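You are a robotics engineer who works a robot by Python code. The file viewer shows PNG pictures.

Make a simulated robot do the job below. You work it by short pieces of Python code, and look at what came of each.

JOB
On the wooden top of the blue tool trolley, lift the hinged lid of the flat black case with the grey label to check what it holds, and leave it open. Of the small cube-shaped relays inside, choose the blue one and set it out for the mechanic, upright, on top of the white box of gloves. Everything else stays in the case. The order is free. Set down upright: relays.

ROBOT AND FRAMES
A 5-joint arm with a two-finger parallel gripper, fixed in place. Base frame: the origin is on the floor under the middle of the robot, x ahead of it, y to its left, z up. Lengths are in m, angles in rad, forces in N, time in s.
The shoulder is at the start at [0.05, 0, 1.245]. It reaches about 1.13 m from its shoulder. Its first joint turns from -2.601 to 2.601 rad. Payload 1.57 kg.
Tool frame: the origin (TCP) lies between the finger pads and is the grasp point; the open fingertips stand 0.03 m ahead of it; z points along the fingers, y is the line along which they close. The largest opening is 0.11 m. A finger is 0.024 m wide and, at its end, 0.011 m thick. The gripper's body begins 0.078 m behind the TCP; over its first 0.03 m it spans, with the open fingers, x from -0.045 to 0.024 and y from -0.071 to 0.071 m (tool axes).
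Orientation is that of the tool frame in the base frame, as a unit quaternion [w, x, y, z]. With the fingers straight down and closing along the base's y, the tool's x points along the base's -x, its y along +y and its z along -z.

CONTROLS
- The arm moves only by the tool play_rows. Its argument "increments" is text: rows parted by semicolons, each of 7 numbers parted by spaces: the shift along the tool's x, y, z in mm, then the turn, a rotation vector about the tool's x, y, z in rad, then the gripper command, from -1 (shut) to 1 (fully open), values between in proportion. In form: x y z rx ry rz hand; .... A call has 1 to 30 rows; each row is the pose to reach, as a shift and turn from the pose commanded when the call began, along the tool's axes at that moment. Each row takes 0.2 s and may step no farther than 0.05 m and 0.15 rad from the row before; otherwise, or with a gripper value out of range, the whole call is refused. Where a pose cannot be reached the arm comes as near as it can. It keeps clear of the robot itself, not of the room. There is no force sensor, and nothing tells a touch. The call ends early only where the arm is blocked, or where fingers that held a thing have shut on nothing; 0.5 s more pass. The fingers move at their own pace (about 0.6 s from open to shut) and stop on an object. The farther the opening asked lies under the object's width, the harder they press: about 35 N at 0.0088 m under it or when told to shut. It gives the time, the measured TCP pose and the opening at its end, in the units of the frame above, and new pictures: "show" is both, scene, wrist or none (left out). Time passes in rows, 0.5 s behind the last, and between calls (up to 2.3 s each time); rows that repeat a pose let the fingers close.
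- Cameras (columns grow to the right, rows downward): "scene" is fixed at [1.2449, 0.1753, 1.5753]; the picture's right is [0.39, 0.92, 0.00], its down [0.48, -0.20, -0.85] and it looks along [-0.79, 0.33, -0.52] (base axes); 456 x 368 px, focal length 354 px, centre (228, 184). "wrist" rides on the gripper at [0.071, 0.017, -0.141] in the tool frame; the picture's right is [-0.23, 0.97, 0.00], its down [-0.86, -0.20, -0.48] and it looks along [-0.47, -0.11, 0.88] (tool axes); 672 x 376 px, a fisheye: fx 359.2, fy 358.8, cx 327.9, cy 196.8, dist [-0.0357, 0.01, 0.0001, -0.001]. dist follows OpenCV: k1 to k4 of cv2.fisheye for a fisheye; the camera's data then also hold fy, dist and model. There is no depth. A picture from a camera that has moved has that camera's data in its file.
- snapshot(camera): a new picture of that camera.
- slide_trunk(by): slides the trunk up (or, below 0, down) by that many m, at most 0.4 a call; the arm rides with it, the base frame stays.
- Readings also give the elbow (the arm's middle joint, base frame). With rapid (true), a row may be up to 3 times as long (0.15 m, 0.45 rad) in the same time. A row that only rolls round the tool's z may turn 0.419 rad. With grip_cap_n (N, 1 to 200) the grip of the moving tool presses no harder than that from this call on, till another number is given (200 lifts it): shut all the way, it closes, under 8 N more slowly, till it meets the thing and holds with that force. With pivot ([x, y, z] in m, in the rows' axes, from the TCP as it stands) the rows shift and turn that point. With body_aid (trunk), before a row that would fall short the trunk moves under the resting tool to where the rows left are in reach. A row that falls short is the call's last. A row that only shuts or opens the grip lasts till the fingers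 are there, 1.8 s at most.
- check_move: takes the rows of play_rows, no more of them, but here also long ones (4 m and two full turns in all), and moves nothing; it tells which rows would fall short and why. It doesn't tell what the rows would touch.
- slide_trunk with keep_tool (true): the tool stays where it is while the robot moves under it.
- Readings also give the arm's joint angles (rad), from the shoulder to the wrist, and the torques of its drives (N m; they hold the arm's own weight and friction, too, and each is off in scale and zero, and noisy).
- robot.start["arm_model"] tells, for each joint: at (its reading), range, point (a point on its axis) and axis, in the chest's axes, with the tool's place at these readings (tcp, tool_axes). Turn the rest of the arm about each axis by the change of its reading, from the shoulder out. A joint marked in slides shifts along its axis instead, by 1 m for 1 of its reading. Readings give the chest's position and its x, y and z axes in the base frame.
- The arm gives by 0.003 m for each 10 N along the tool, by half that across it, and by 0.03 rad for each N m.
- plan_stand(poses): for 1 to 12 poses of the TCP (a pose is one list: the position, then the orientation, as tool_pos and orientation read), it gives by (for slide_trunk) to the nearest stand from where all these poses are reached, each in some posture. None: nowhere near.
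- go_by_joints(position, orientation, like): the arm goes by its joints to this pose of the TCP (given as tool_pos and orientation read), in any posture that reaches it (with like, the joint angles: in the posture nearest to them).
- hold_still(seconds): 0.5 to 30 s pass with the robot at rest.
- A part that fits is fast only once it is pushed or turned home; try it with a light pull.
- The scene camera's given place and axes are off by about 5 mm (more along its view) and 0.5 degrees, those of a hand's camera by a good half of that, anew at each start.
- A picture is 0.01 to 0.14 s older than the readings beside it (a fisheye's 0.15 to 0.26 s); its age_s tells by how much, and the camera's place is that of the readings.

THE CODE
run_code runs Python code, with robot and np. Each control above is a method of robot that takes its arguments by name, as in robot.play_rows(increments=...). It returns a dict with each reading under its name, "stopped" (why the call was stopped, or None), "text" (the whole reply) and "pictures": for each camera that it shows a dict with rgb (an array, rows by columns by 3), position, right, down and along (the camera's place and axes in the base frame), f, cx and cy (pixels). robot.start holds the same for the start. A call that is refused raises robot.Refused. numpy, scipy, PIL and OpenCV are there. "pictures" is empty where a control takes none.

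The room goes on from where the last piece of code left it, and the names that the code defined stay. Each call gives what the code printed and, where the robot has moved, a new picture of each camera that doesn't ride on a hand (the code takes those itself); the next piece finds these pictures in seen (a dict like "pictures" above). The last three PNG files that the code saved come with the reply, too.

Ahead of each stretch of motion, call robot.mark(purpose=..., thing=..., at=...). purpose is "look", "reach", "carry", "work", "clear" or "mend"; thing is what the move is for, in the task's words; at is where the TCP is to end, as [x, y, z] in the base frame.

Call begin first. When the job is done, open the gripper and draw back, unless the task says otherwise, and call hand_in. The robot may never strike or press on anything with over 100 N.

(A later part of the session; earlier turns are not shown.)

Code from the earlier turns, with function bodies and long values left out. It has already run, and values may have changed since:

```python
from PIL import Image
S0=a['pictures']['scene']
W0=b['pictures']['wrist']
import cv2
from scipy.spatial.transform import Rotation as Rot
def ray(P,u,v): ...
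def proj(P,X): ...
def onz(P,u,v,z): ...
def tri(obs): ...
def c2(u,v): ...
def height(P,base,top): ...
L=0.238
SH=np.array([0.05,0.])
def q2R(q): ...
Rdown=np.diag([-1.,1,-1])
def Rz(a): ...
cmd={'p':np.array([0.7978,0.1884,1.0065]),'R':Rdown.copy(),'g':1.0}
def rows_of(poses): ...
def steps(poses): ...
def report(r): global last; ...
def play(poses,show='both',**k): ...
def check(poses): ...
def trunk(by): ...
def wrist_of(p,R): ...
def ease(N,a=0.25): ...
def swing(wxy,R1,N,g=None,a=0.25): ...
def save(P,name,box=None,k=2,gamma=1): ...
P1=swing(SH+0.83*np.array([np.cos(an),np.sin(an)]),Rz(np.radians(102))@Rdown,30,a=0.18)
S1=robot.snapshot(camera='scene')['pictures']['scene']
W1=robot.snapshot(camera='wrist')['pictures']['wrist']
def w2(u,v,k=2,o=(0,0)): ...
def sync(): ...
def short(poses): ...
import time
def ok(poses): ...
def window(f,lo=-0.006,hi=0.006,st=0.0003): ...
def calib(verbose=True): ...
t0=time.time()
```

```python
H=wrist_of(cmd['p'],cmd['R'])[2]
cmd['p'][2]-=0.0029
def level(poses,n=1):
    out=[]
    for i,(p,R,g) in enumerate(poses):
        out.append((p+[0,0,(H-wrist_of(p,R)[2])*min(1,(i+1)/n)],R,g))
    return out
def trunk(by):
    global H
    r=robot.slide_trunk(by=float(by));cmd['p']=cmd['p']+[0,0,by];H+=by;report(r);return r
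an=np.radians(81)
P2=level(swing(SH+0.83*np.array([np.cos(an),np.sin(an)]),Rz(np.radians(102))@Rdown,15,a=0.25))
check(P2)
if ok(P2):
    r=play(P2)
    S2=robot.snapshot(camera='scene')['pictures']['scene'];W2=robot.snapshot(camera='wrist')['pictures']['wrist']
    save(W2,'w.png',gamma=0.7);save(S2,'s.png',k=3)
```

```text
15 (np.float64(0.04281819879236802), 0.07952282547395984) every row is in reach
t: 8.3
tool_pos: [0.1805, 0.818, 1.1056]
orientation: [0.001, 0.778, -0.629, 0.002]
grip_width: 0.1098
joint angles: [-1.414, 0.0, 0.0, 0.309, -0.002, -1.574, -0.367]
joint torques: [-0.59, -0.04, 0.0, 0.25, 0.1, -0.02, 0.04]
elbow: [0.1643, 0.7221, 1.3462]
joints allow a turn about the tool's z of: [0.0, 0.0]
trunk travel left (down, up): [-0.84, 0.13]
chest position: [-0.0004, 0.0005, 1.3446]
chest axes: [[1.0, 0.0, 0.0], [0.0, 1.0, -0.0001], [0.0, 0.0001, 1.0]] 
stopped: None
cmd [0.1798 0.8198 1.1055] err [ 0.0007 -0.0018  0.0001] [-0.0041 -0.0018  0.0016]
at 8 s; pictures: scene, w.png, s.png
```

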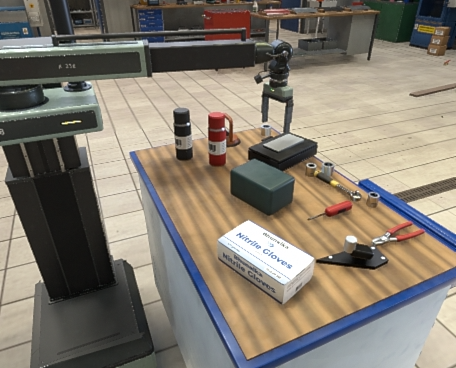

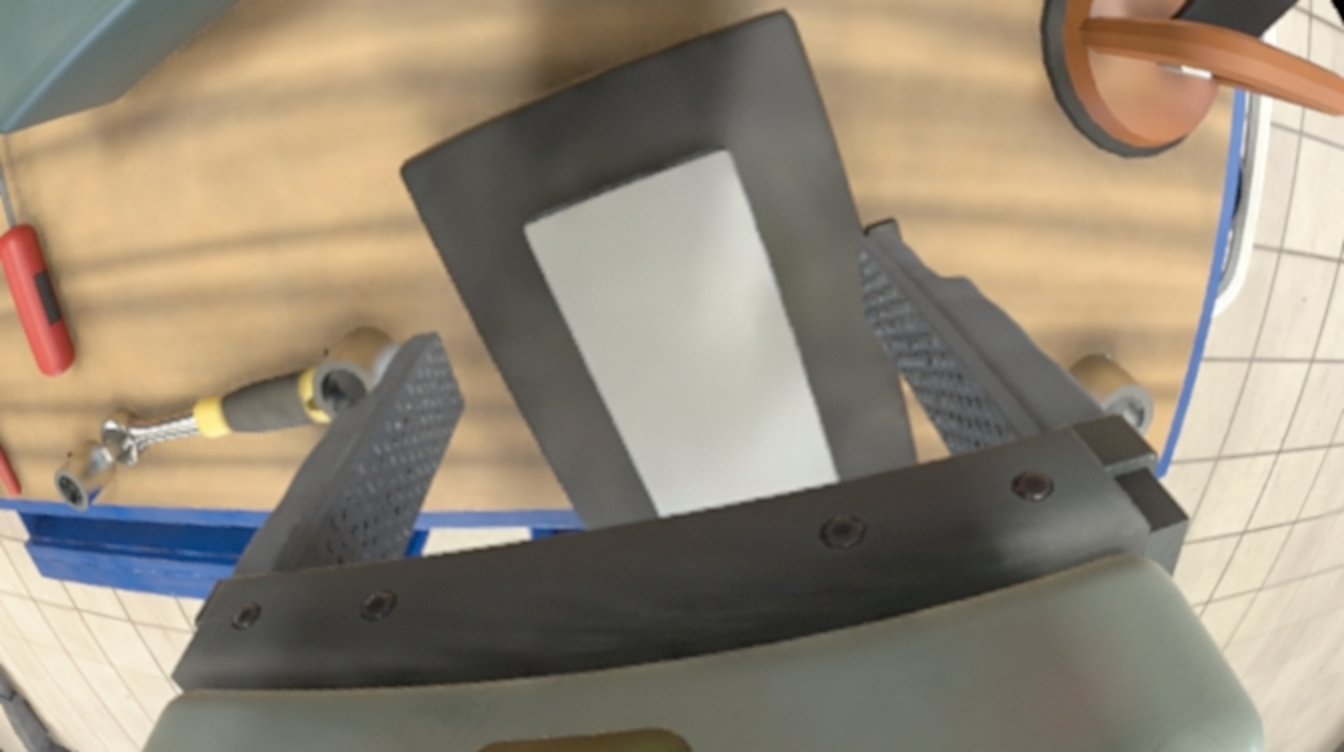

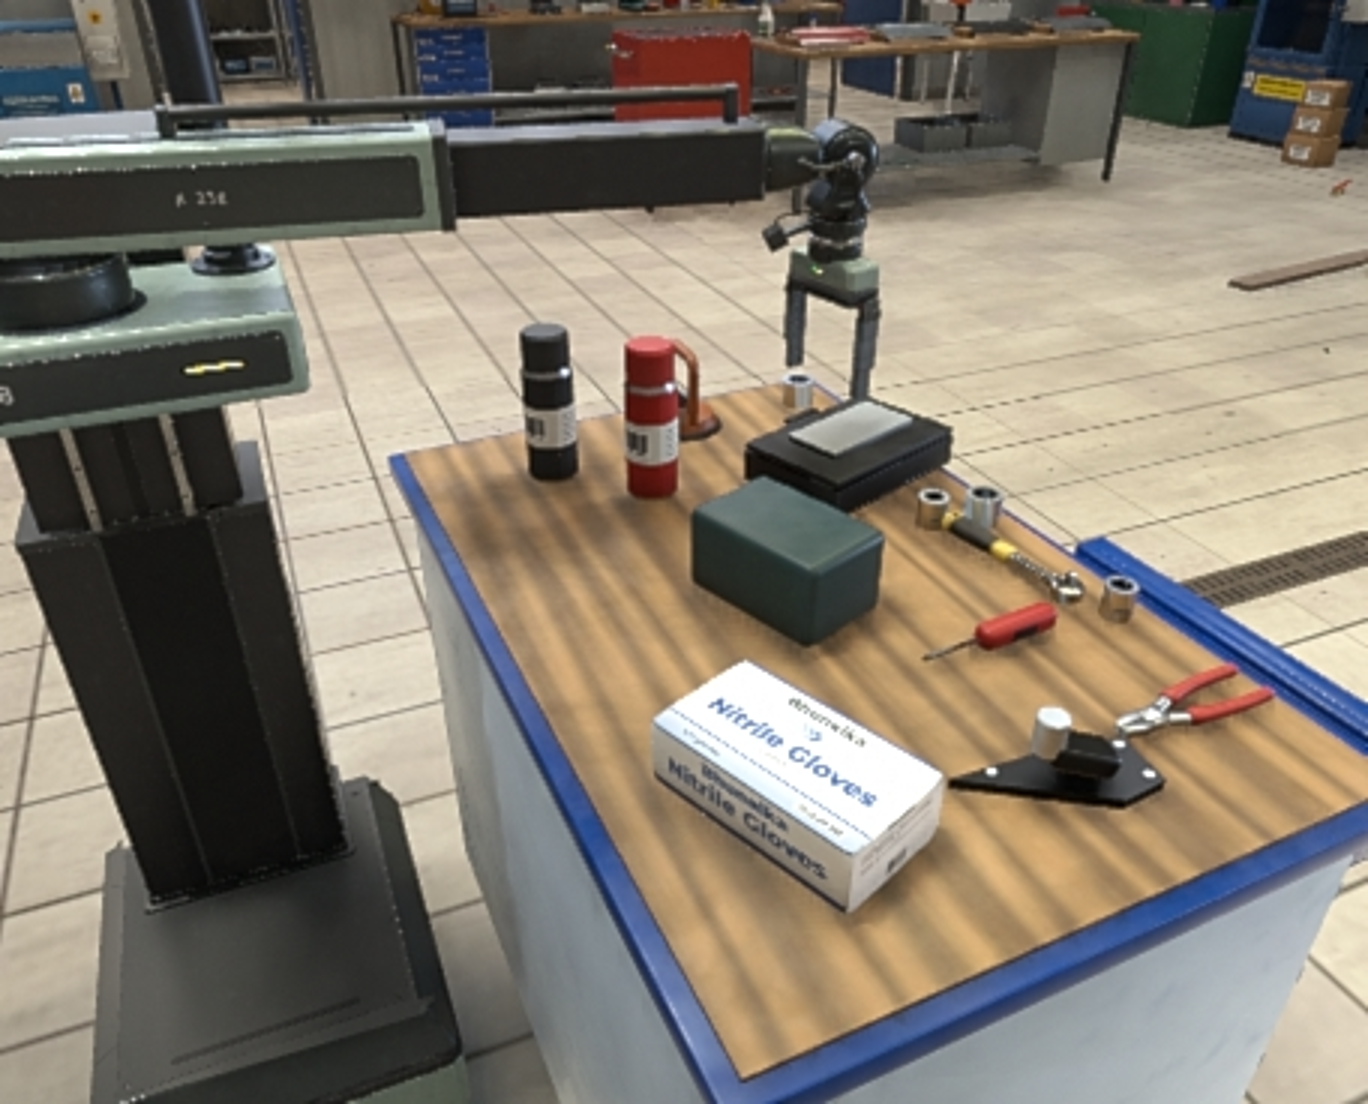

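```python
for nm,a,b in [('front-near',c2(288,382),w2(789,10)),('hinge-near',c2(597,520),w2(401,171)),('tab-near',c2(415,302),w2(895,222)),
  ('label fn',c2(428,349),w2(729,151)),('label hn',c2(585,418),w2(526,229)),('socket',c2(462,162),w2(1125,411)),('sock2',c2(912,553),w2(338,388)),('sock3',w2(1121,583,3),w2(71,489))]:
    print(nm,tri([(S0,*a),(W2,*b)]))
print(tri([(W1,*w2(1220,513)),(W2,*w2(71,489))]))
print('front edge',[onz(W2,*w2(u,v),0.982) for u,v in [(789,10),(864,232),(916,460)]])
print('hinge edge',[onz(W2,*w2(u,v),0.982) for u,v in [(401,171),(585,526)]])
print('cup',[onz(W2,*w2(u,v),0.935) for u,v in [(1042,40),(1135,157),(1075,125)]])
def onplane(P,u,v,p0,nn):
    o,d=ray(P,u,v);return o+d*((np.array(p0)-o)@nn)/(d@nn)
an=1.414;et=np.array([-np.sin(an),np.cos(an),0])
for u,v,off in [(455,230,.05),(460,217,.04),(762,200,.04)]:
    X=onplane(S2,*w2(u,v,3),np.r_[SH,0]-et*off,et);print(X,np.linalg.norm(X[:2]-SH),X[2]-H)
save(W2,'c.png',box=(380,70,520,240),k=6,gamma=.6)
```

```text
front-near (array([0.1311, 0.7322, 0.9853]), [array([0.1, 0. ]), array([ 0.4, -0.6])])
hinge-near (array([0.2771, 0.7862, 0.9852]), [array([ 0.5, -0.1]), array([ 0.8, -2.2])])
tab-near (array([0.0873, 0.8111, 0.9872]), [array([ 0.4, -0. ]), array([ 0.9, -1.6])])
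label fn (array([0.1537, 0.7823, 1.0001]), [array([ 0.6, -0. ]), array([ 1.4, -2.8])])
label hn (array([0.2267, 0.8093, 0.9988]), [array([ 0.5, -0.2]), array([ 1. , -2.6])])
socket (array([-0.0615,  0.9091,  0.9765]), [array([-0.4,  0. ]), array([-0.8,  1.4])])
sock2 (array([0.3288, 0.8851, 0.9765]), [array([ 0.2, -0.1]), array([ 0.2, -0.8])])
sock3 (array([0.5656, 0.9556, 0.9748]), [array([ 0., -0.]), array([ 0. , -0.1])])
(array([0.5615, 0.9526, 0.9755]), [array([0.7, 1.5]), array([ 0.7, -1.5])])
front edge [array([0.1308, 0.7325, 0.982 ]), array([0.0989, 0.8184, 0.982 ]), array([0.0609, 0.9271, 0.982 ])]
hinge edge [array([0.2792, 0.7884, 0.982 ]), array([0.2176, 0.9602, 0.982 ])]
cup [array([-0.0012,  0.7305,  0.935 ]), array([-0.0659,  0.7814,  0.935 ]), array([-0.0241,  0.77  ,  0.935 ])]
[0.1612 0.3833 1.2995] 0.3991022462733987 -0.04402324129437041
[0.1524 0.3914 1.3095] 0.40461546523207564 -0.03398730750573642
[0.2021 0.7058 1.3087] 0.7220473945376994 -0.034848662341540715
at 8 s; pictures: c.png
```

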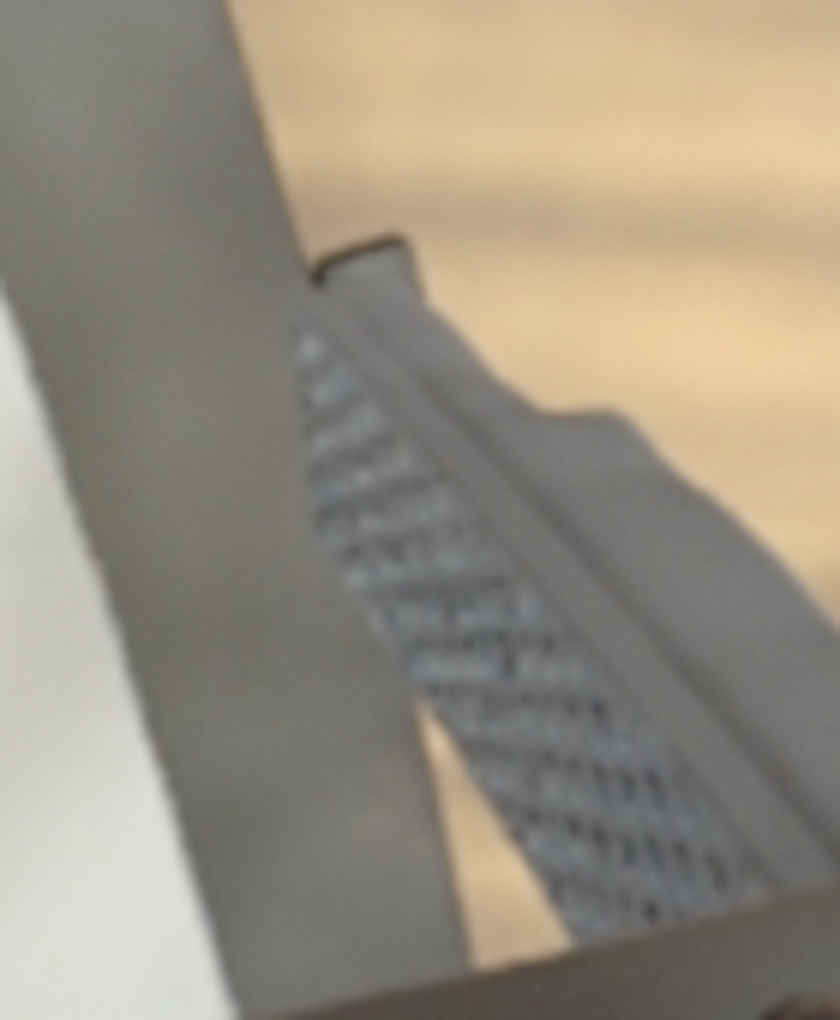

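```python
phi=np.radians(19.8);nv=-np.array([np.cos(phi),np.sin(phi),0]);hv=np.array([-np.sin(phi),np.cos(phi),0]);Z=np.array([0,0,1.])
HM=np.array([0.2368,0.8975,0.])
def cc(X): X=np.array(X);return np.array([(X-HM)@nv,(X-HM)@hv,X[2]])
def wc(n,h,z): return HM+n*nv+h*hv+z*Z
def Rsc(t,yaw=0):
    t=np.radians(t);z=-nv*np.sin(t)-Z*np.cos(t);x=-hv
    return Rz(np.radians(yaw))@np.stack([x,np.cross(z,x),z],1)
TIP=np.array([0,0.055,0.03])
def pose_tip(n,h,t,yaw=0,g=1,Hh=None):
    R=Rsc(t,yaw);p=wc(n,h,0)-R@TIP;p[2]=(H if Hh is None else Hh)+L*R[2,2];return (p,R,g)
def arm(ps):
    w=wrist_of(*ps[:2]);d=w[:2]-SH;return round(np.degrees(np.arctan2(d[1],d[0])),2),round(np.linalg.norm(d),4)
pre=pose_tip(0.180,0.003,45,5);print(pre[0],arm(pre),cc(pre[0]+pre[1]@TIP))
P3=level(swing(wrist_of(*pre[:2]),pre[1],11,a=0.3));check(P3)
print([np.round(p+R@TIP,3).tolist() for p,R,g in P3])
if ok(P3):
    r=play(P3)
    S3=robot.snapshot(camera='scene')['pictures']['scene'];W3=robot.snapshot(camera='wrist')['pictures']['wrist']
    save(W3,'w.png',gamma=0.7);save(S3,'s.png',k=3)
```

```text
[0.0825 0.8468 1.1752] (np.float64(98.81), np.float64(0.7854)) [0.18   0.003  1.1151]
11 (np.float64(0.0179214753734719), 0.09469778480169441) every row is in reach
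[[0.125, 0.809, 1.074], [0.121, 0.81, 1.072], [0.116, 0.813, 1.07], [0.11, 0.816, 1.07], [0.104, 0.82, 1.073], [0.098, 0.824, 1.077], [0.091, 0.828, 1.084], [0.083, 0.832, 1.093], [0.075, 0.836, 1.104], [0.069, 0.838, 1.112], [0.066, 0.839, 1.115]]
t: 11.0
tool_pos: [0.0843, 0.8449, 1.1775]
orientation: [-0.321, 0.778, -0.5, 0.205]
grip_width: 0.1098
joint angles: [-1.723, 0.0, 0.0, 0.264, -0.763, -1.375, -0.199]
joint torques: [-0.4, -0.09, 0.0, 0.67, -0.93, 0.24, 0.01]
elbow: [-0.0544, 0.6753, 1.3477]
joints allow a turn about the tool's z of: [3.142, -2.793]
trunk travel left (down, up): [-0.84, 0.13]
chest position: [-0.0, 0.0008, 1.3456]
chest axes: [[1.0, 0.0, 0.0001], [0.0, 1.0, -0.0001], [-0.0001, 0.0001, 1.0]] 
stopped: None
cmd [0.0825 0.8468 1.1752] err [ 0.0018 -0.0019  0.0023] [ 0.0001  0.0045 -0.0036]
at 11 s; pictures: scene, w.png, s.png
```

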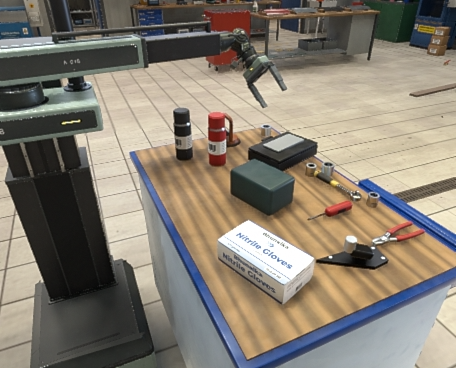

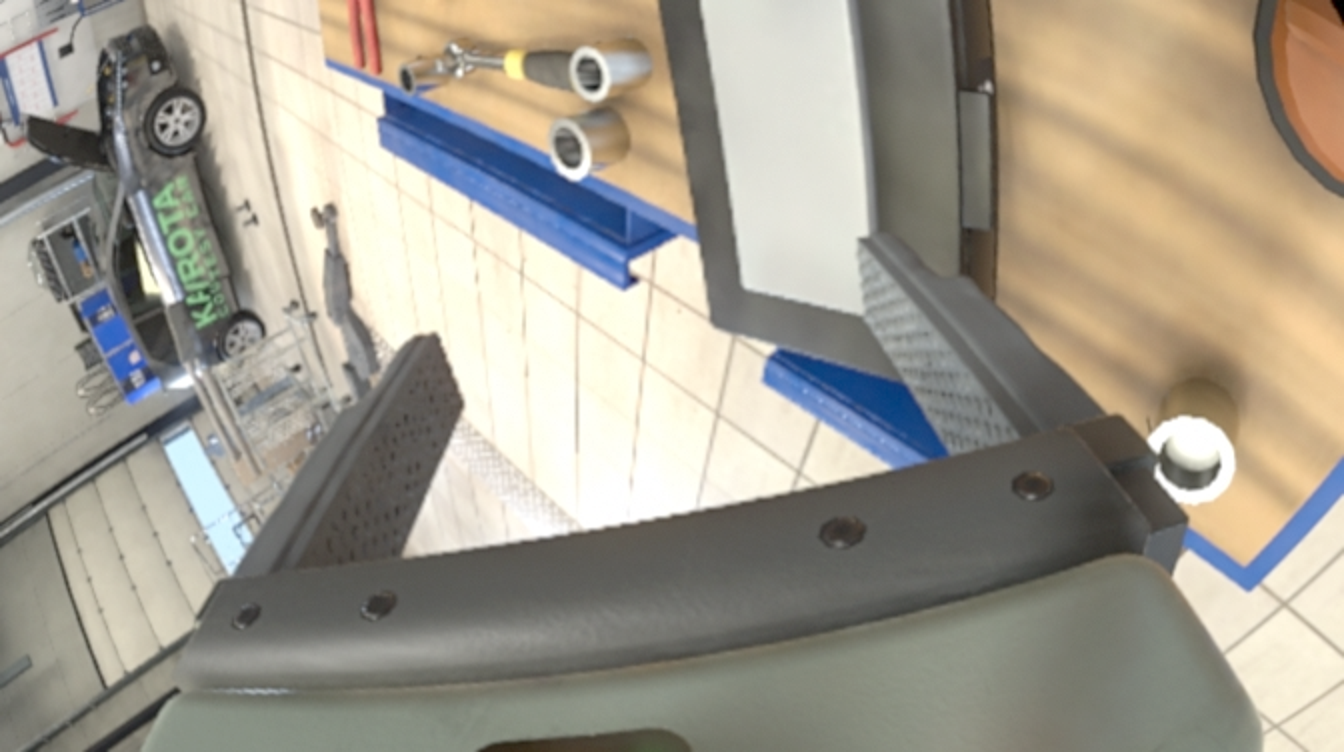

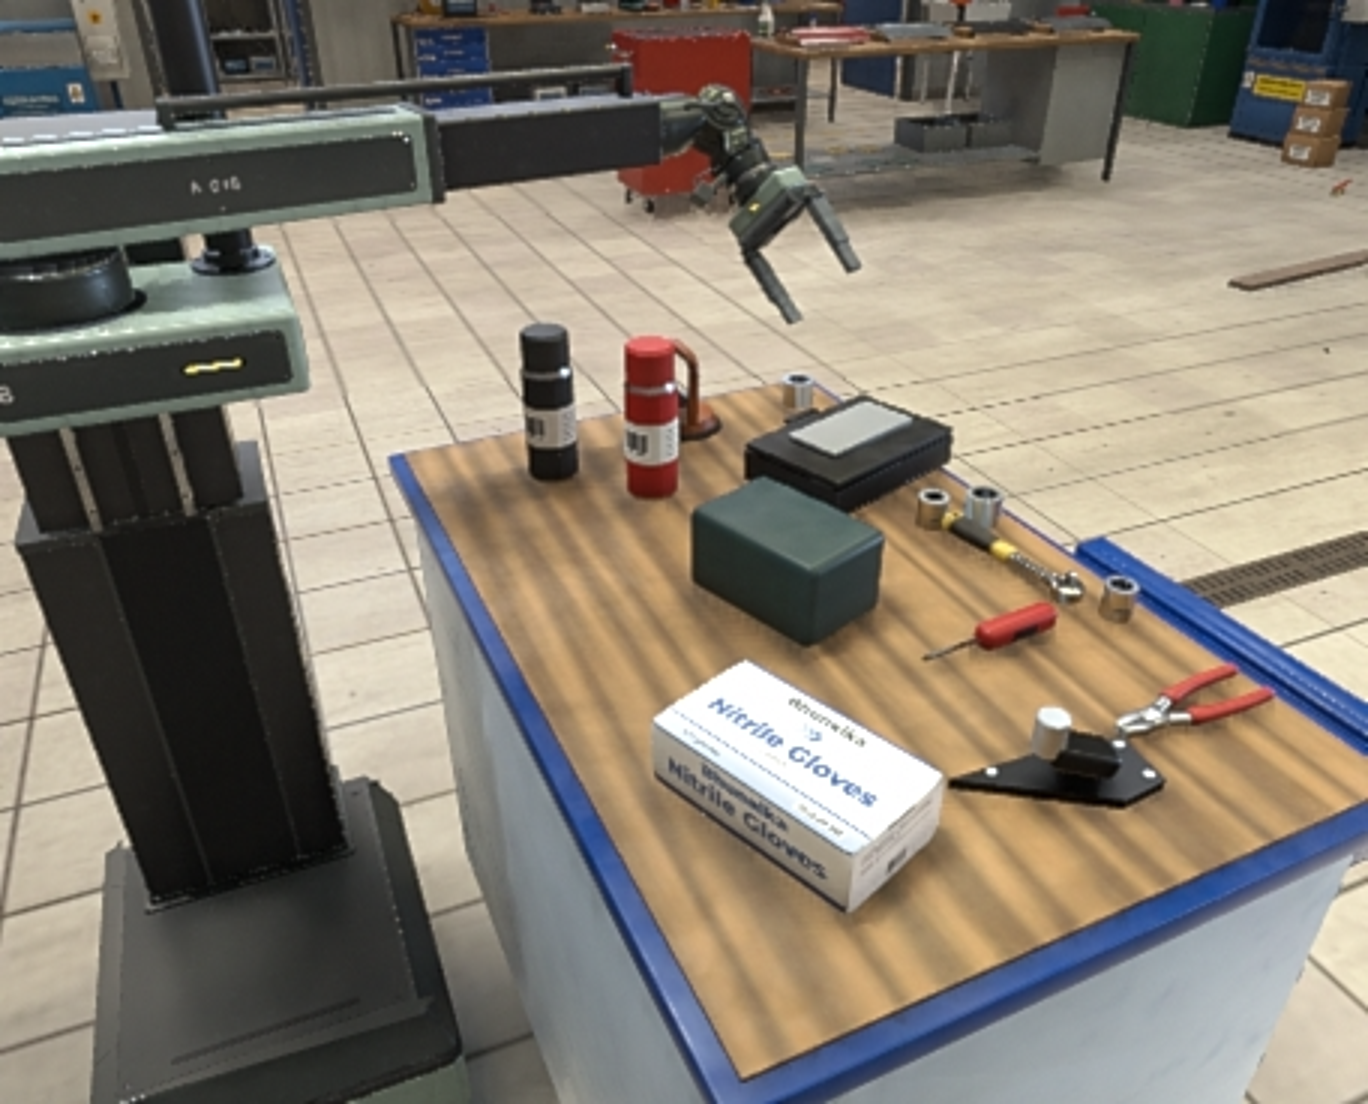

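```python
def over(P,segs,name,box=None,k=4,gamma=.7):
    im=(255*(P['rgb']/255.)**gamma).astype(np.uint8)
    if box is None: box=(0,0,im.shape[1],im.shape[0])
    im=cv2.resize(im[box[1]:box[3],box[0]:box[2]],None,fx=k,fy=k,interpolation=cv2.INTER_CUBIC)
    for s in segs:
        s=np.array(s,float)
        if len(s)>1: s=np.concatenate([np.linspace(a,b,8) for a,b in zip(s,s[1:])])
        q=((proj(P,s)-box[:2]+.5)*k-.5).round().astype(np.int32)
        if len(q)==1: cv2.circle(im,tuple(int(x) for x in q[0]),3,(255,0,0),-1)
        else: cv2.polylines(im,[q],False,(255,0,0),1,cv2.LINE_AA)
    Image.fromarray(im).save(name)
def meas(): return np.array(last['tool_pos']),q2R(last['orientation'])
def fingers(w=None):
    p,R=meas();w=(last['grip_width'] if w is None else w)/2
    return [[p+R@np.array(v)*1 for v in [(-.012,s*w,-.02),(-.012,s*w,.03),(.012,s*w,.03),(.012,s*w,-.02),(.012,s*w,.03),(.012,s*(w+.011),.03)]] for s in (1,-1)]
for nm,obs in [('tab near',[(W2,*w2(895,223)),(W3,*w2(990,93))]),('tab near3',[(W2,*w2(895,223)),(W3,*w2(990,93)),(S0,*c2(415,302))]),('tab root',[(W2,*w2(865,234)),(W3,*w2(959,92))]),('tab far',[(S0,*c2(508,262)),(W3,*w2(989,229))]),
   ('hinge far',[(S0,*c2(972,328)),(W3,*w2(712,324))]),('sock',[(W2,*w2(338,388)),(W3,*w2(590,71))]),('sock3',[(W2,*w2(71,489)),(W3,*w2(408,77))]),('sockA',[(W2,*w2(1125,411)),(W3,*w2(1192,460))])]:
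    X,e=tri(obs);print(nm,X,cc(X),e)
print('bottom edge',[cc(onz(W3,*w2(u,v),0.935)) for u,v in [(991,10),(998,160),(996,290)]])
print('lid edge',[cc(onz(W3,*w2(u,v),0.985)) for u,v in [(948,5),(956,90),(959,260)]])
print('cam',cc(W3['position']))
zt=0.985
model=lambda:[[wc(0,-.1185,zt),wc(.1555,-.1185,zt),wc(.1555,.1185,zt),wc(0,.1185,zt),wc(0,-.1185,zt)],[wc(.1555,-.028,zt),wc(.1685,-.028,zt),wc(.1685,.028,zt),wc(.1555,.028,zt)]]
over(W3,model()+fingers(),'o.png',box=(320,0,560,240),k=5)
save(W3,'c.png',box=(450,20,530,150),k=9,gamma=.6)
p,R=meas();print('tip',cc(p+R@TIP))
```

```text
tab near [0.087  0.8143 0.985 ] [ 0.1691 -0.0276  0.985 ] [array([0., 1.]), array([ 0.3, -0.9])]
tab near3 [0.0865 0.8127 0.9867] [ 0.1701 -0.0289  0.9867] [array([ 1.5, -0.4]), array([ 0.8, -2.1]), array([ 0.6, -0. ])]
tab root [0.0994 0.8192 0.9859] [ 0.1558 -0.0271  0.9859] [array([0.1, 1.3]), array([ 0.4, -1.1])]
tab far [0.0665 0.8664 0.9884] [0.1707 0.0284 0.9884] [array([ 0.7, -0.3]), array([ 2.3, -2.5])]
hinge far [0.1956 1.0039 0.9895] [0.0027 0.1141 0.9895] [array([ 0.6, -0.6]), array([ 1.7, -2. ])]
sock [0.3358 0.8942 0.9656] [-0.092  -0.0366  0.9656] [array([0.1, 2.4]), array([ 0.6, -1.6])]
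sock3 [0.5711 0.9597 0.9718] [-0.3356 -0.0547  0.9718] [array([-0.,  1.]), array([ 0.3, -0.6])]
sockA [-0.0656  0.9131  0.9749] [0.2792 0.1171 0.9749] [array([0.3, 3.8]), array([ 2.2, -3.9])]
bottom edge [array([ 0.1547, -0.0584,  0.935 ]), array([0.1547, 0.0151, 0.935 ]), array([0.1549, 0.0847, 0.935 ])]
lid edge [array([ 0.1531, -0.0626,  0.985 ]), array([ 0.1537, -0.0267,  0.985 ]), array([0.1532, 0.0498, 0.985 ])]
cam [ 0.2654 -0.0763  1.2642]
tip [0.1792 0.0008 1.1175]
at 11 s; pictures: o.png, c.png
```

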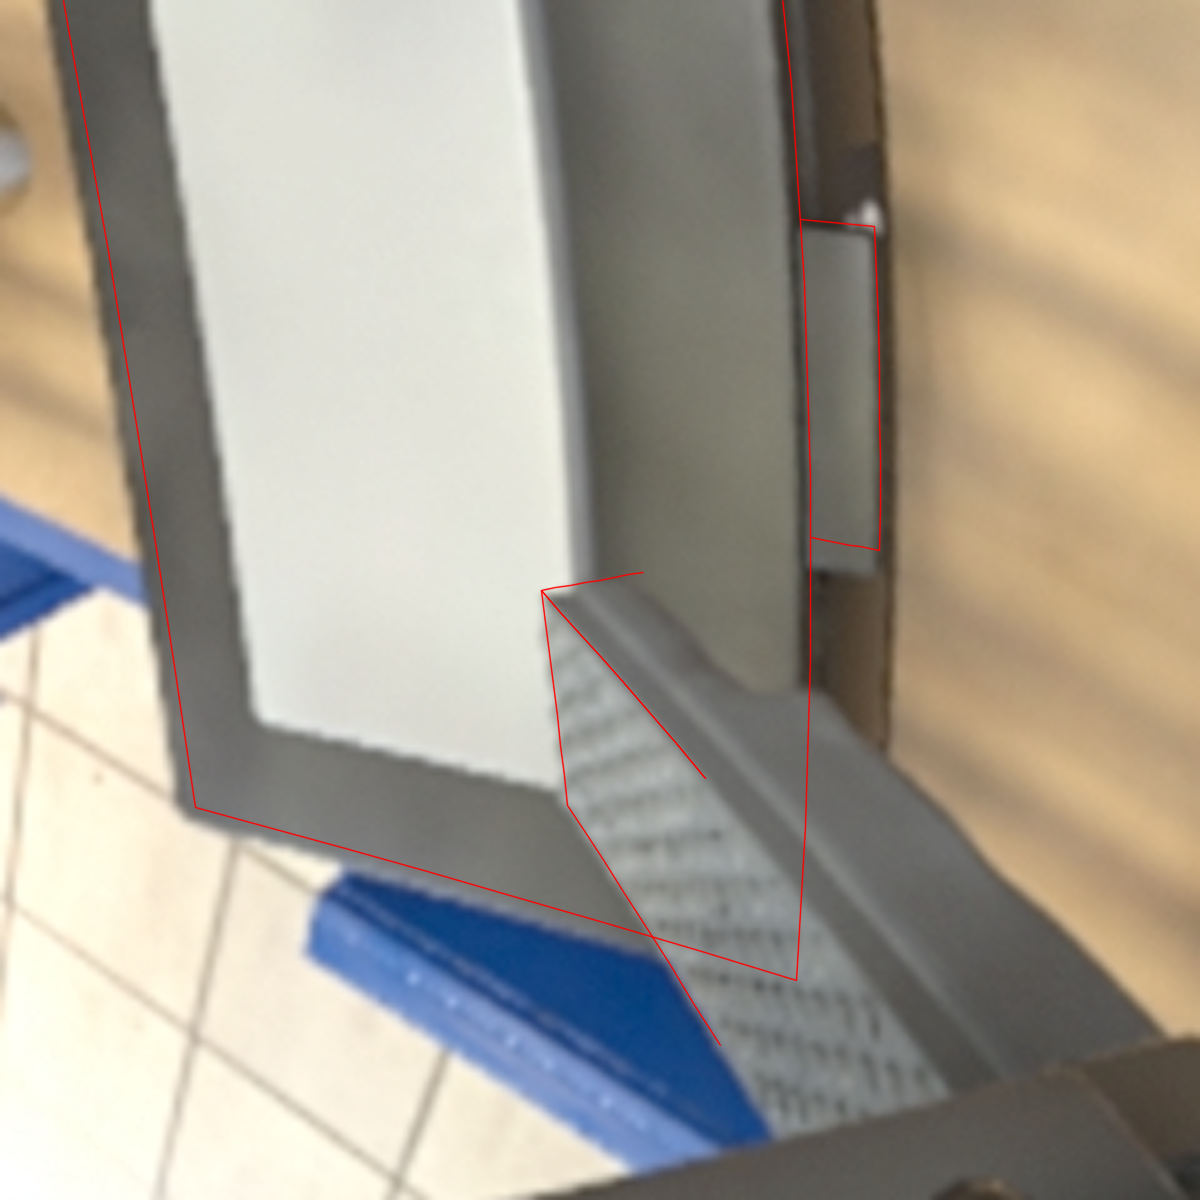

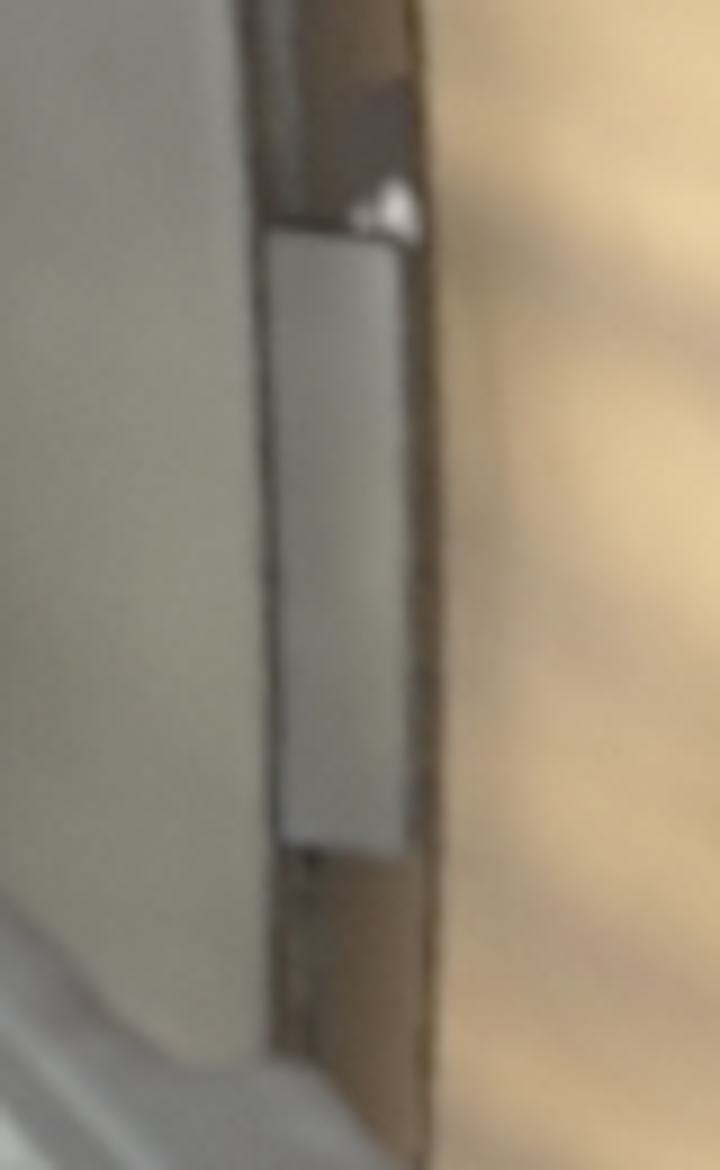

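```python
hs=[c2(105,v) for v in range(310,110,-10)]+[c2(105-(110-v)*0.8,v) for v in range(110,40,-10)]
for b in [(1090,36),(1200,42),(1270,66),(1340,93)]:
    best=min((tri([(S0,*a),(W2,*w2(*b))]) for a in hs),key=lambda t:np.abs(t[1][1]).sum());print(best[0],cc(best[0]),best[1])
p,R=meas();p=p-[0,0,0.153]
for nm,v in [('cam',(.071,.017,-.141)),('cam far',(.1,.04,-.16)),('body',(.024,.071,-.078)),('body2',(.03,.075,-.13)),('body-',(-.045,.071,-.078)),('wrist',(0,0,-.238))]:
    print(nm,p+R@v,cc(p+R@v))
save(S3,'c.png',box=(160,95,260,175),k=10)
```

```text
[-0.0197  0.7224  0.9534] [ 0.3007 -0.0778  0.9534] [array([0.6, 0.3]), array([ 2.1, -2. ])]
[-0.0238  0.7208  1.0256] [ 0.305  -0.0779  1.0256] [array([-0., -0.]), array([-0.1,  0.1])]
[-0.0474  0.7231  1.0436] [ 0.3265 -0.0678  1.0436] [array([-0.1, -0.1]), array([-0.8,  0.4])]
[-0.0886  0.7243  1.0489] [ 0.3648 -0.0527  1.0489] [array([-0.5, -0.6]), array([-3. ,  0.9])]
cam [0.0127 0.7338 1.1125] [ 0.2663 -0.0781  1.1125]
cam far [-0.0023  0.6951  1.1097] [ 0.2935 -0.1094  1.1097]
body [-0.0015  0.7792  1.0298] [ 0.2643 -0.0306  1.0298]
body2 [-0.0348  0.7573  1.0639] [ 0.3031 -0.0399  1.0639]
body- [-0.0302  0.842   1.03  ] [0.27   0.0382 1.03  ]
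wrist [-0.068   0.7748  1.1935] [ 0.3283 -0.0122  1.1935]
at 11 s; pictures: c.png
```

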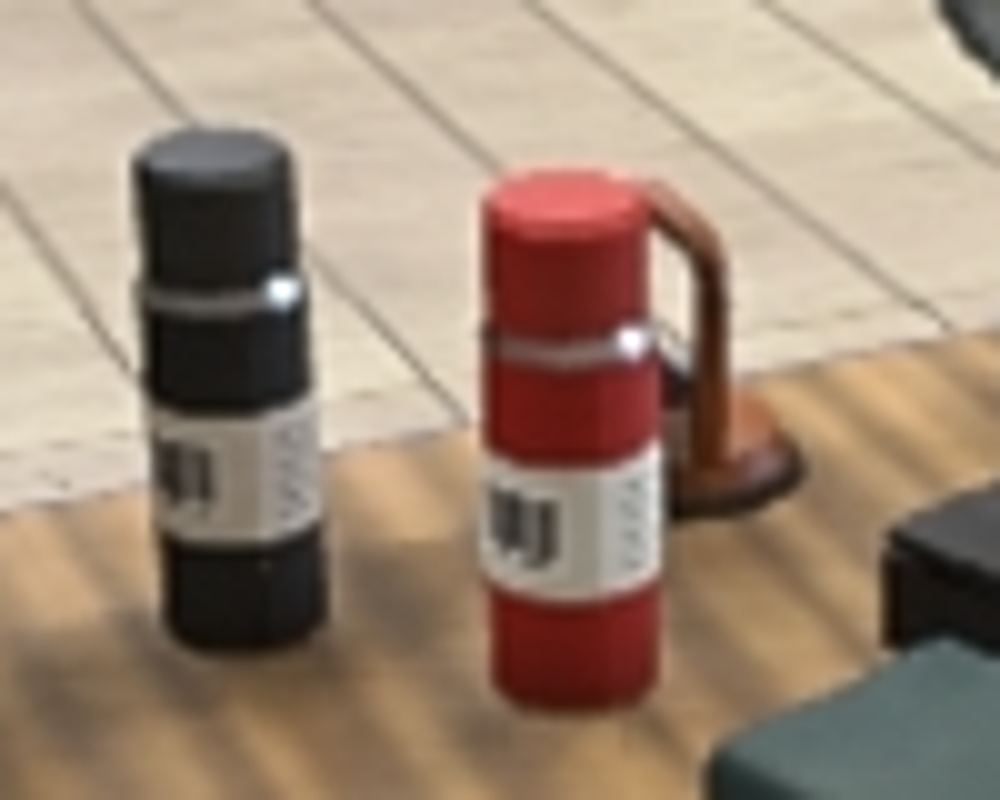

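```python
robot.mark(purpose='reach',thing='tab of the hinged lid of the flat black case',at=[0.104,0.854,1.024])
trunk(-0.153)
def snaps(): return robot.snapshot(camera='scene')['pictures']['scene'],robot.snapshot(camera='wrist')['pictures']['wrist']
S4,W4=snaps()
p,R=meas();print('tip',cc(p+R@TIP))
save(W4,'w.png',gamma=.7);save(S4,'s.png',box=(130,60,350,220),k=5)
over(W4,model()+fingers(),'o.png',box=(320,0,560,240),k=5)
```

```text
t: 13.2
tool_pos: [0.084, 0.846, 1.0228]
orientation: [-0.322, 0.778, -0.5, 0.204]
grip_width: 0.1098
joint angles: [-1.723, 0.0, 0.0, 0.265, -0.761, -1.375, -0.199]
joint torques: [0.37, -0.04, -0.03, 0.08, -0.77, 0.12, -0.05]
elbow: [-0.0526, 0.6774, 1.1915]
trunk travel left (down, up): [-0.687, 0.283]
chest position: [0.0004, -0.0002, 1.1914]
chest axes: [[1.0, 0.0, 0.0001], [0.0, 1.0, -0.0001], [-0.0001, 0.0001, 1.0]] 
stopped: None
cmd [0.0825 0.8468 1.0222] err [ 0.0015 -0.0008  0.0006] [ 0.0027  0.0051 -0.0026]
tip [0.1791 0.0021 0.9628]
at 13 s; pictures: scene, w.png, s.png, o.png
```

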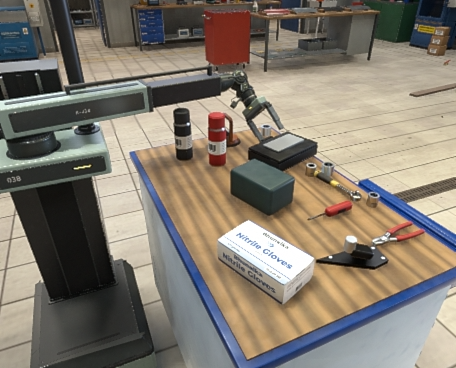

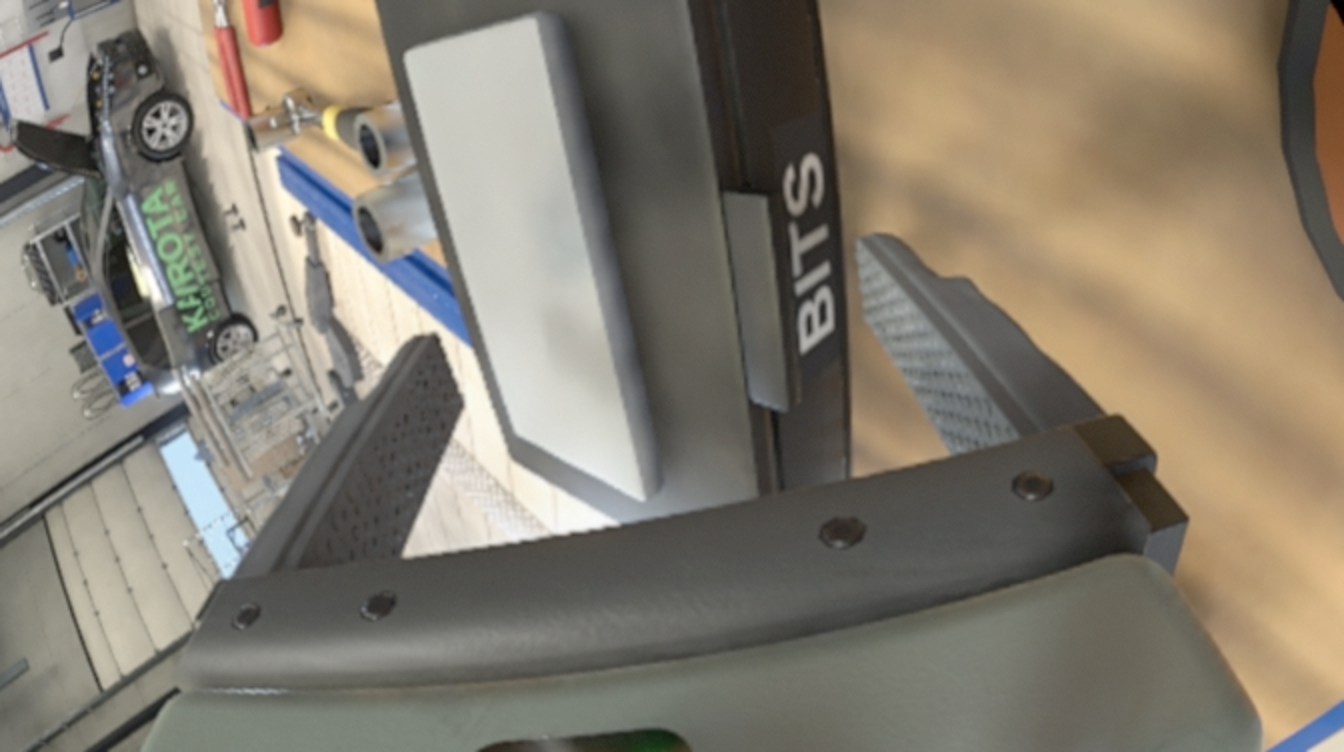

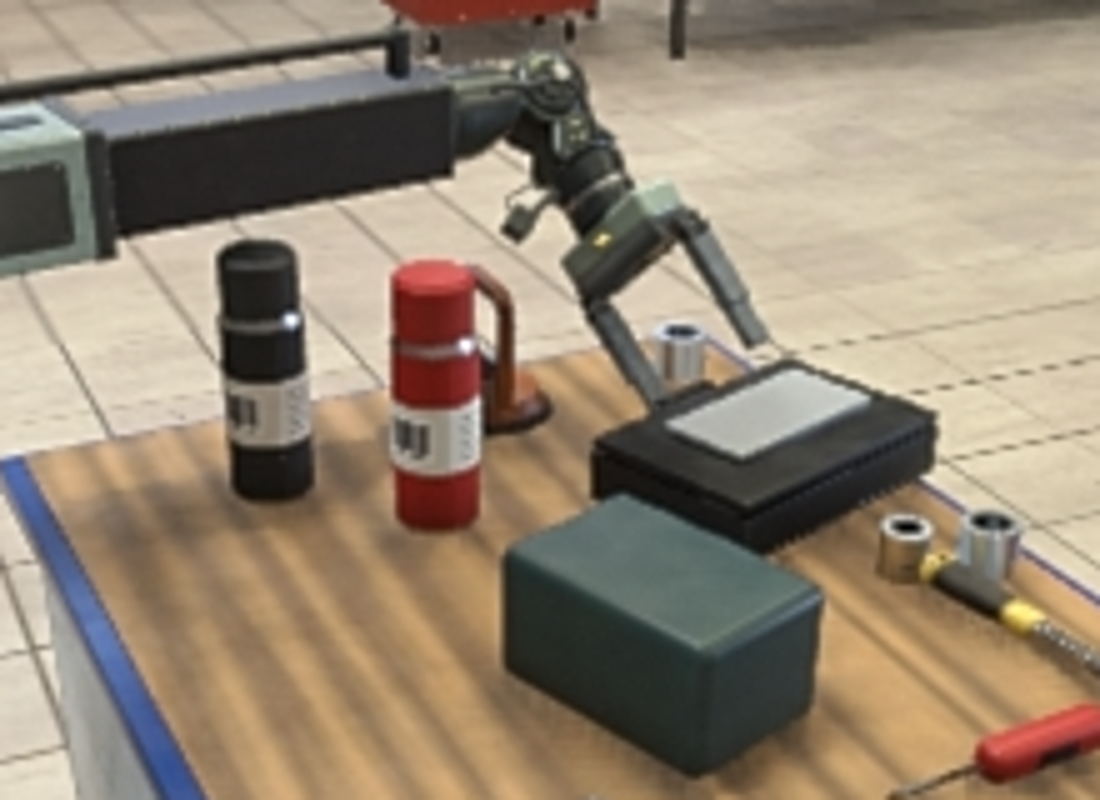

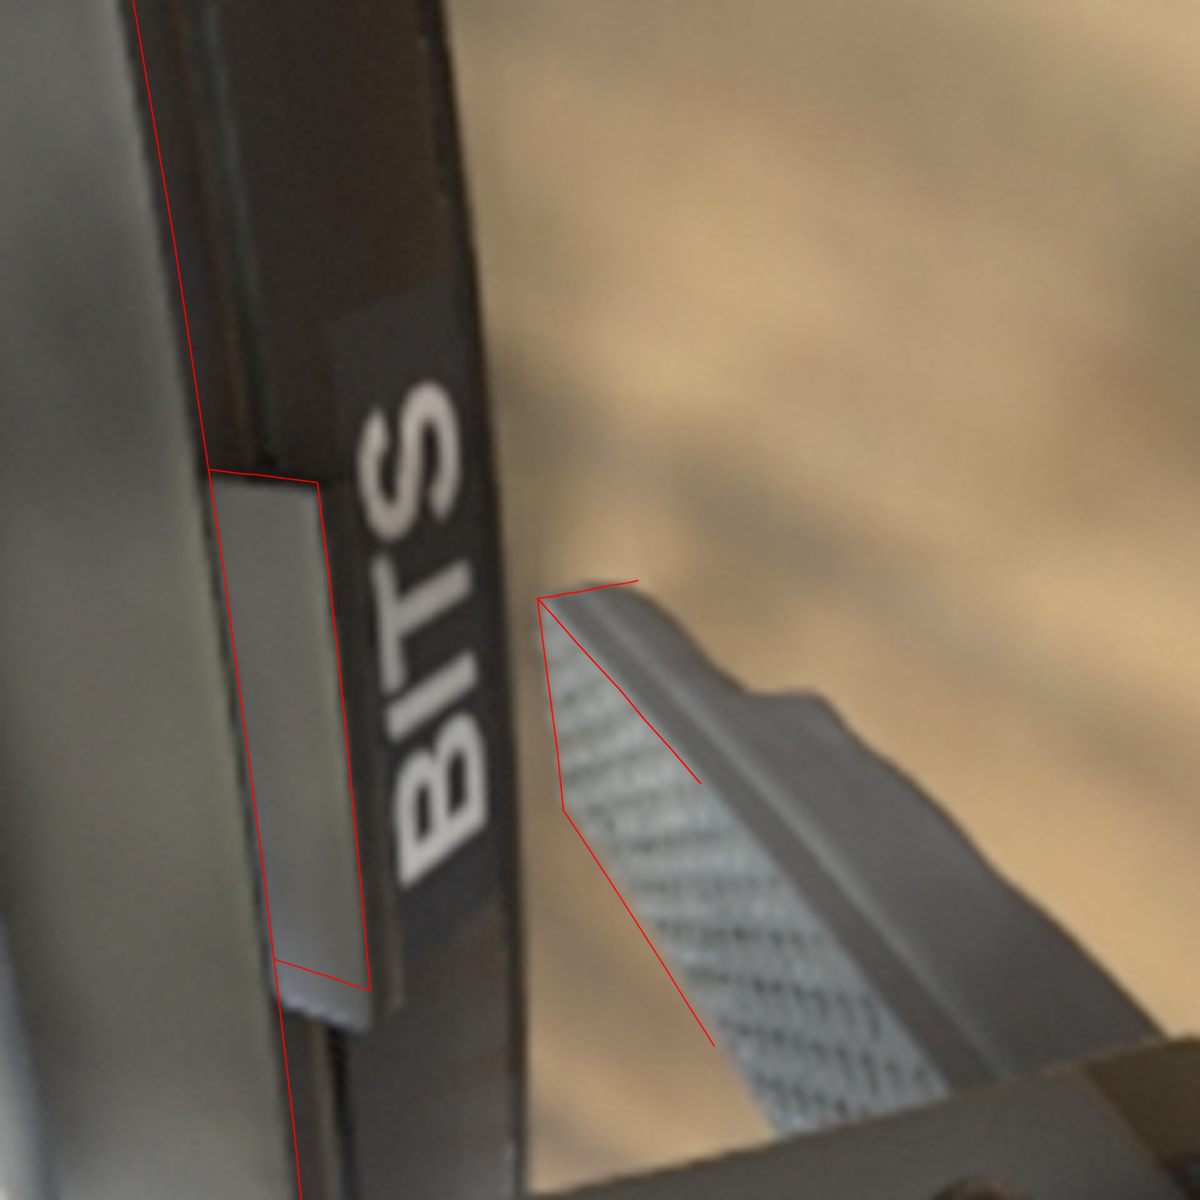

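```python
o5=lambda u,v:w2(u,v,5,(320,0))
print('tab near',[cc(x) if i==0 else x for i,x in enumerate(tri([(W3,*o5(871,235)),(W4,*o5(316,490))]))])
print('tab far',[cc(x) if i==0 else x for i,x in enumerate(tri([(W3,*o5(877,575)),(W4,*o5(370,1030))]))])
print('tab under',cc(onplane(W4,*o5(402,995),wc(.168,0,0),nv)))
print('wall foot',[cc(onz(W4,*o5(u,v),.935)) for u,v in [(445,50),(503,600),(526,1000)]])
print('seam',[cc(onplane(W4,*o5(u,v),wc(.1545,0,0),nv)) for u,v in [(222,200),(262,450),(345,1100)]])
print('lid edge',[cc(onplane(W4,*o5(u,v),wc(.1545,0,0),nv)) for u,v in [(160,200),(285,1100)]])
print(H,last['chest position'])
H0=H
for th,t,r_ in [(13,45,.158),(20,55,.158),(25,58,.158),(28,60,.158),(32,63,.158)]:
  for yaw in (5,10,15):
    ps=pose_tip(r_*np.cos(np.radians(th)),0.003,t,yaw,Hh=H+0.045);T=cc(ps[0]+ps[1]@TIP)
    print(th,t,yaw,arm(ps),T,np.degrees(np.arctan2(T[2]-.978,T[0])))
```

```text
tab near [array([ 0.1674, -0.0264,  0.9838]), [array([-0.1, -0.3]), array([0.3, 0.5])]]
tab far [array([0.1686, 0.0324, 0.9859]), [array([0.2, 0.2]), array([-0.2, -0.3])]]
tab under [0.168  0.0325 0.9786]
wall foot [array([ 0.1562, -0.0642,  0.935 ]), array([0.1565, 0.0036, 0.935 ]), array([0.1571, 0.0623, 0.935 ])]
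seam [array([ 0.1545, -0.0533,  0.9759]), array([ 0.1545, -0.027 ,  0.9753]), array([0.1545, 0.0552, 0.9737])]
lid edge [array([ 0.1545, -0.0549,  0.9848]), array([0.1545, 0.048 , 0.9848])]
1.190499763830509 [0.0004, -0.0002, 1.1914]
13 45 5 (np.float64(96.96), np.float64(0.7908)) [0.154  0.003  1.0071] 10.70540085573468
13 45 10 (np.float64(96.62), np.float64(0.7785)) [0.154  0.003  1.0071] 10.70540085573468
13 45 15 (np.float64(96.2), np.float64(0.7667)) [0.154  0.003  1.0071] 10.70540085573468
20 55 5 (np.float64(99.18), np.float64(0.7812)) [0.1485 0.003  1.0367] 21.5812878912837
20 55 10 (np.float64(98.79), np.float64(0.7656)) [0.1485 0.003  1.0367] 21.5812878912837
20 55 15 (np.float64(98.29), np.float64(0.7506)) [0.1485 0.003  1.0367] 21.5812878912837
25 58 5 (np.float64(99.51), np.float64(0.7794)) [0.1432 0.003  1.0468] 25.674937773933284
25 58 10 (np.float64(99.12), np.float64(0.763)) [0.1432 0.003  1.0468] 25.674937773933284
25 58 15 (np.float64(98.59), np.float64(0.7471)) [0.1432 0.003  1.0468] 25.674937773933284
28 60 5 (np.float64(99.7), np.float64(0.7784)) [0.1395 0.003  1.0539] 28.53898197352325
28 60 10 (np.float64(99.3), np.float64(0.7614)) [0.1395 0.003  1.0539] 28.53898197352325
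28 60 15 (np.float64(98.76), np.float64(0.745)) [0.1395 0.003  1.0539] 28.53898197352325
32 63 5 (np.float64(99.96), np.float64(0.777)) [0.134  0.003  1.0648] 32.942754051882616
32 63 10 (np.float64(99.54), np.float64(0.7592)) [0.134  0.003  1.0648] 32.942754051882616
32 63 15 (np.float64(98.98), np.float64(0.742)) [0.134  0.003  1.0648] 32.942754051882616
at 13 s; pictures: none, as the robot has not moved
```

```python
P4=[pose_tip(0.180+(0.1588-0.180)*s,0.003,45,5) for s in ease(4,0.4)]
check(P4)
if ok(P4):
    r=play(P4,show='wrist');W5=r['pictures']['wrist']
    p,R=meas();T=cc(p+R@TIP);print('tip',T)
    over(W5,model()+fingers(),'o.png',box=(320,0,560,240),k=4)
    if T[0]<0.160:
        robot.mark(purpose='work',thing='hinged lid of the flat black case',at=(cmd['p']+[0,0,0.045]).tolist())
        trunk(0.045)
        S6,W6=snaps();p,R=meas();print('tip',cc(p+R@TIP))
        save(W6,'w.png',gamma=.7);save(S6,'s.png',box=(130,60,350,220),k=5)
```

```text
4 (np.float64(0.007192889290693198), 1.2284452317228722e-16) every row is in reach
t: 14.3
tool_pos: [0.1038, 0.852, 1.0226]
orientation: [-0.319, 0.779, -0.5, 0.205]
grip_width: 0.1098
joint angles: [-1.696, 0.0, 0.0, 0.269, -0.756, -1.358, -0.22]
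joint torques: [0.28, -0.02, 0.05, 0.24, -0.83, 0.2, -0.06]
elbow: [-0.0365, 0.6866, 1.1929]
joints allow a turn about the tool's z of: [3.142, -2.793]
trunk travel left (down, up): [-0.687, 0.283]
chest position: [0.0004, -0.0004, 1.1914]
chest axes: [[1.0, 0.0, 0.0001], [0.0, 1.0, 0.0], [-0.0001, 0.0, 1.0]] 
stopped: None
cmd [0.1024 0.8539 1.0222] err [ 0.0014 -0.0019  0.0004] [-0.0036  0.0069 -0.0035]
tip [0.1586 0.0007 0.9626]
t: 15.3
tool_pos: [0.1032, 0.8539, 1.0686]
orientation: [-0.321, 0.778, -0.5, 0.205]
grip_width: 0.1098
joint angles: [-1.696, 0.0, 0.0, 0.269, -0.759, -1.356, -0.218]
joint torques: [-0.22, -0.03, -0.07, -0.37, -0.91, 0.21, -0.04]
elbow: [-0.0362, 0.687, 1.2393]
trunk travel left (down, up): [-0.732, 0.238]
chest position: [-0.0001, -0.0012, 1.2363]
chest axes: [[1.0, 0.0, 0.0002], [0.0, 1.0, -0.0001], [-0.0002, 0.0001, 1.0]] 
stopped: None
cmd [0.1024 0.8539 1.0672] err [ 0.0008 -0.      0.0014] [ 0.0001  0.0045 -0.0036]
tip [0.1583 0.0029 1.0086]
at 15 s; pictures: scene, o.png, w.png, s.png
```

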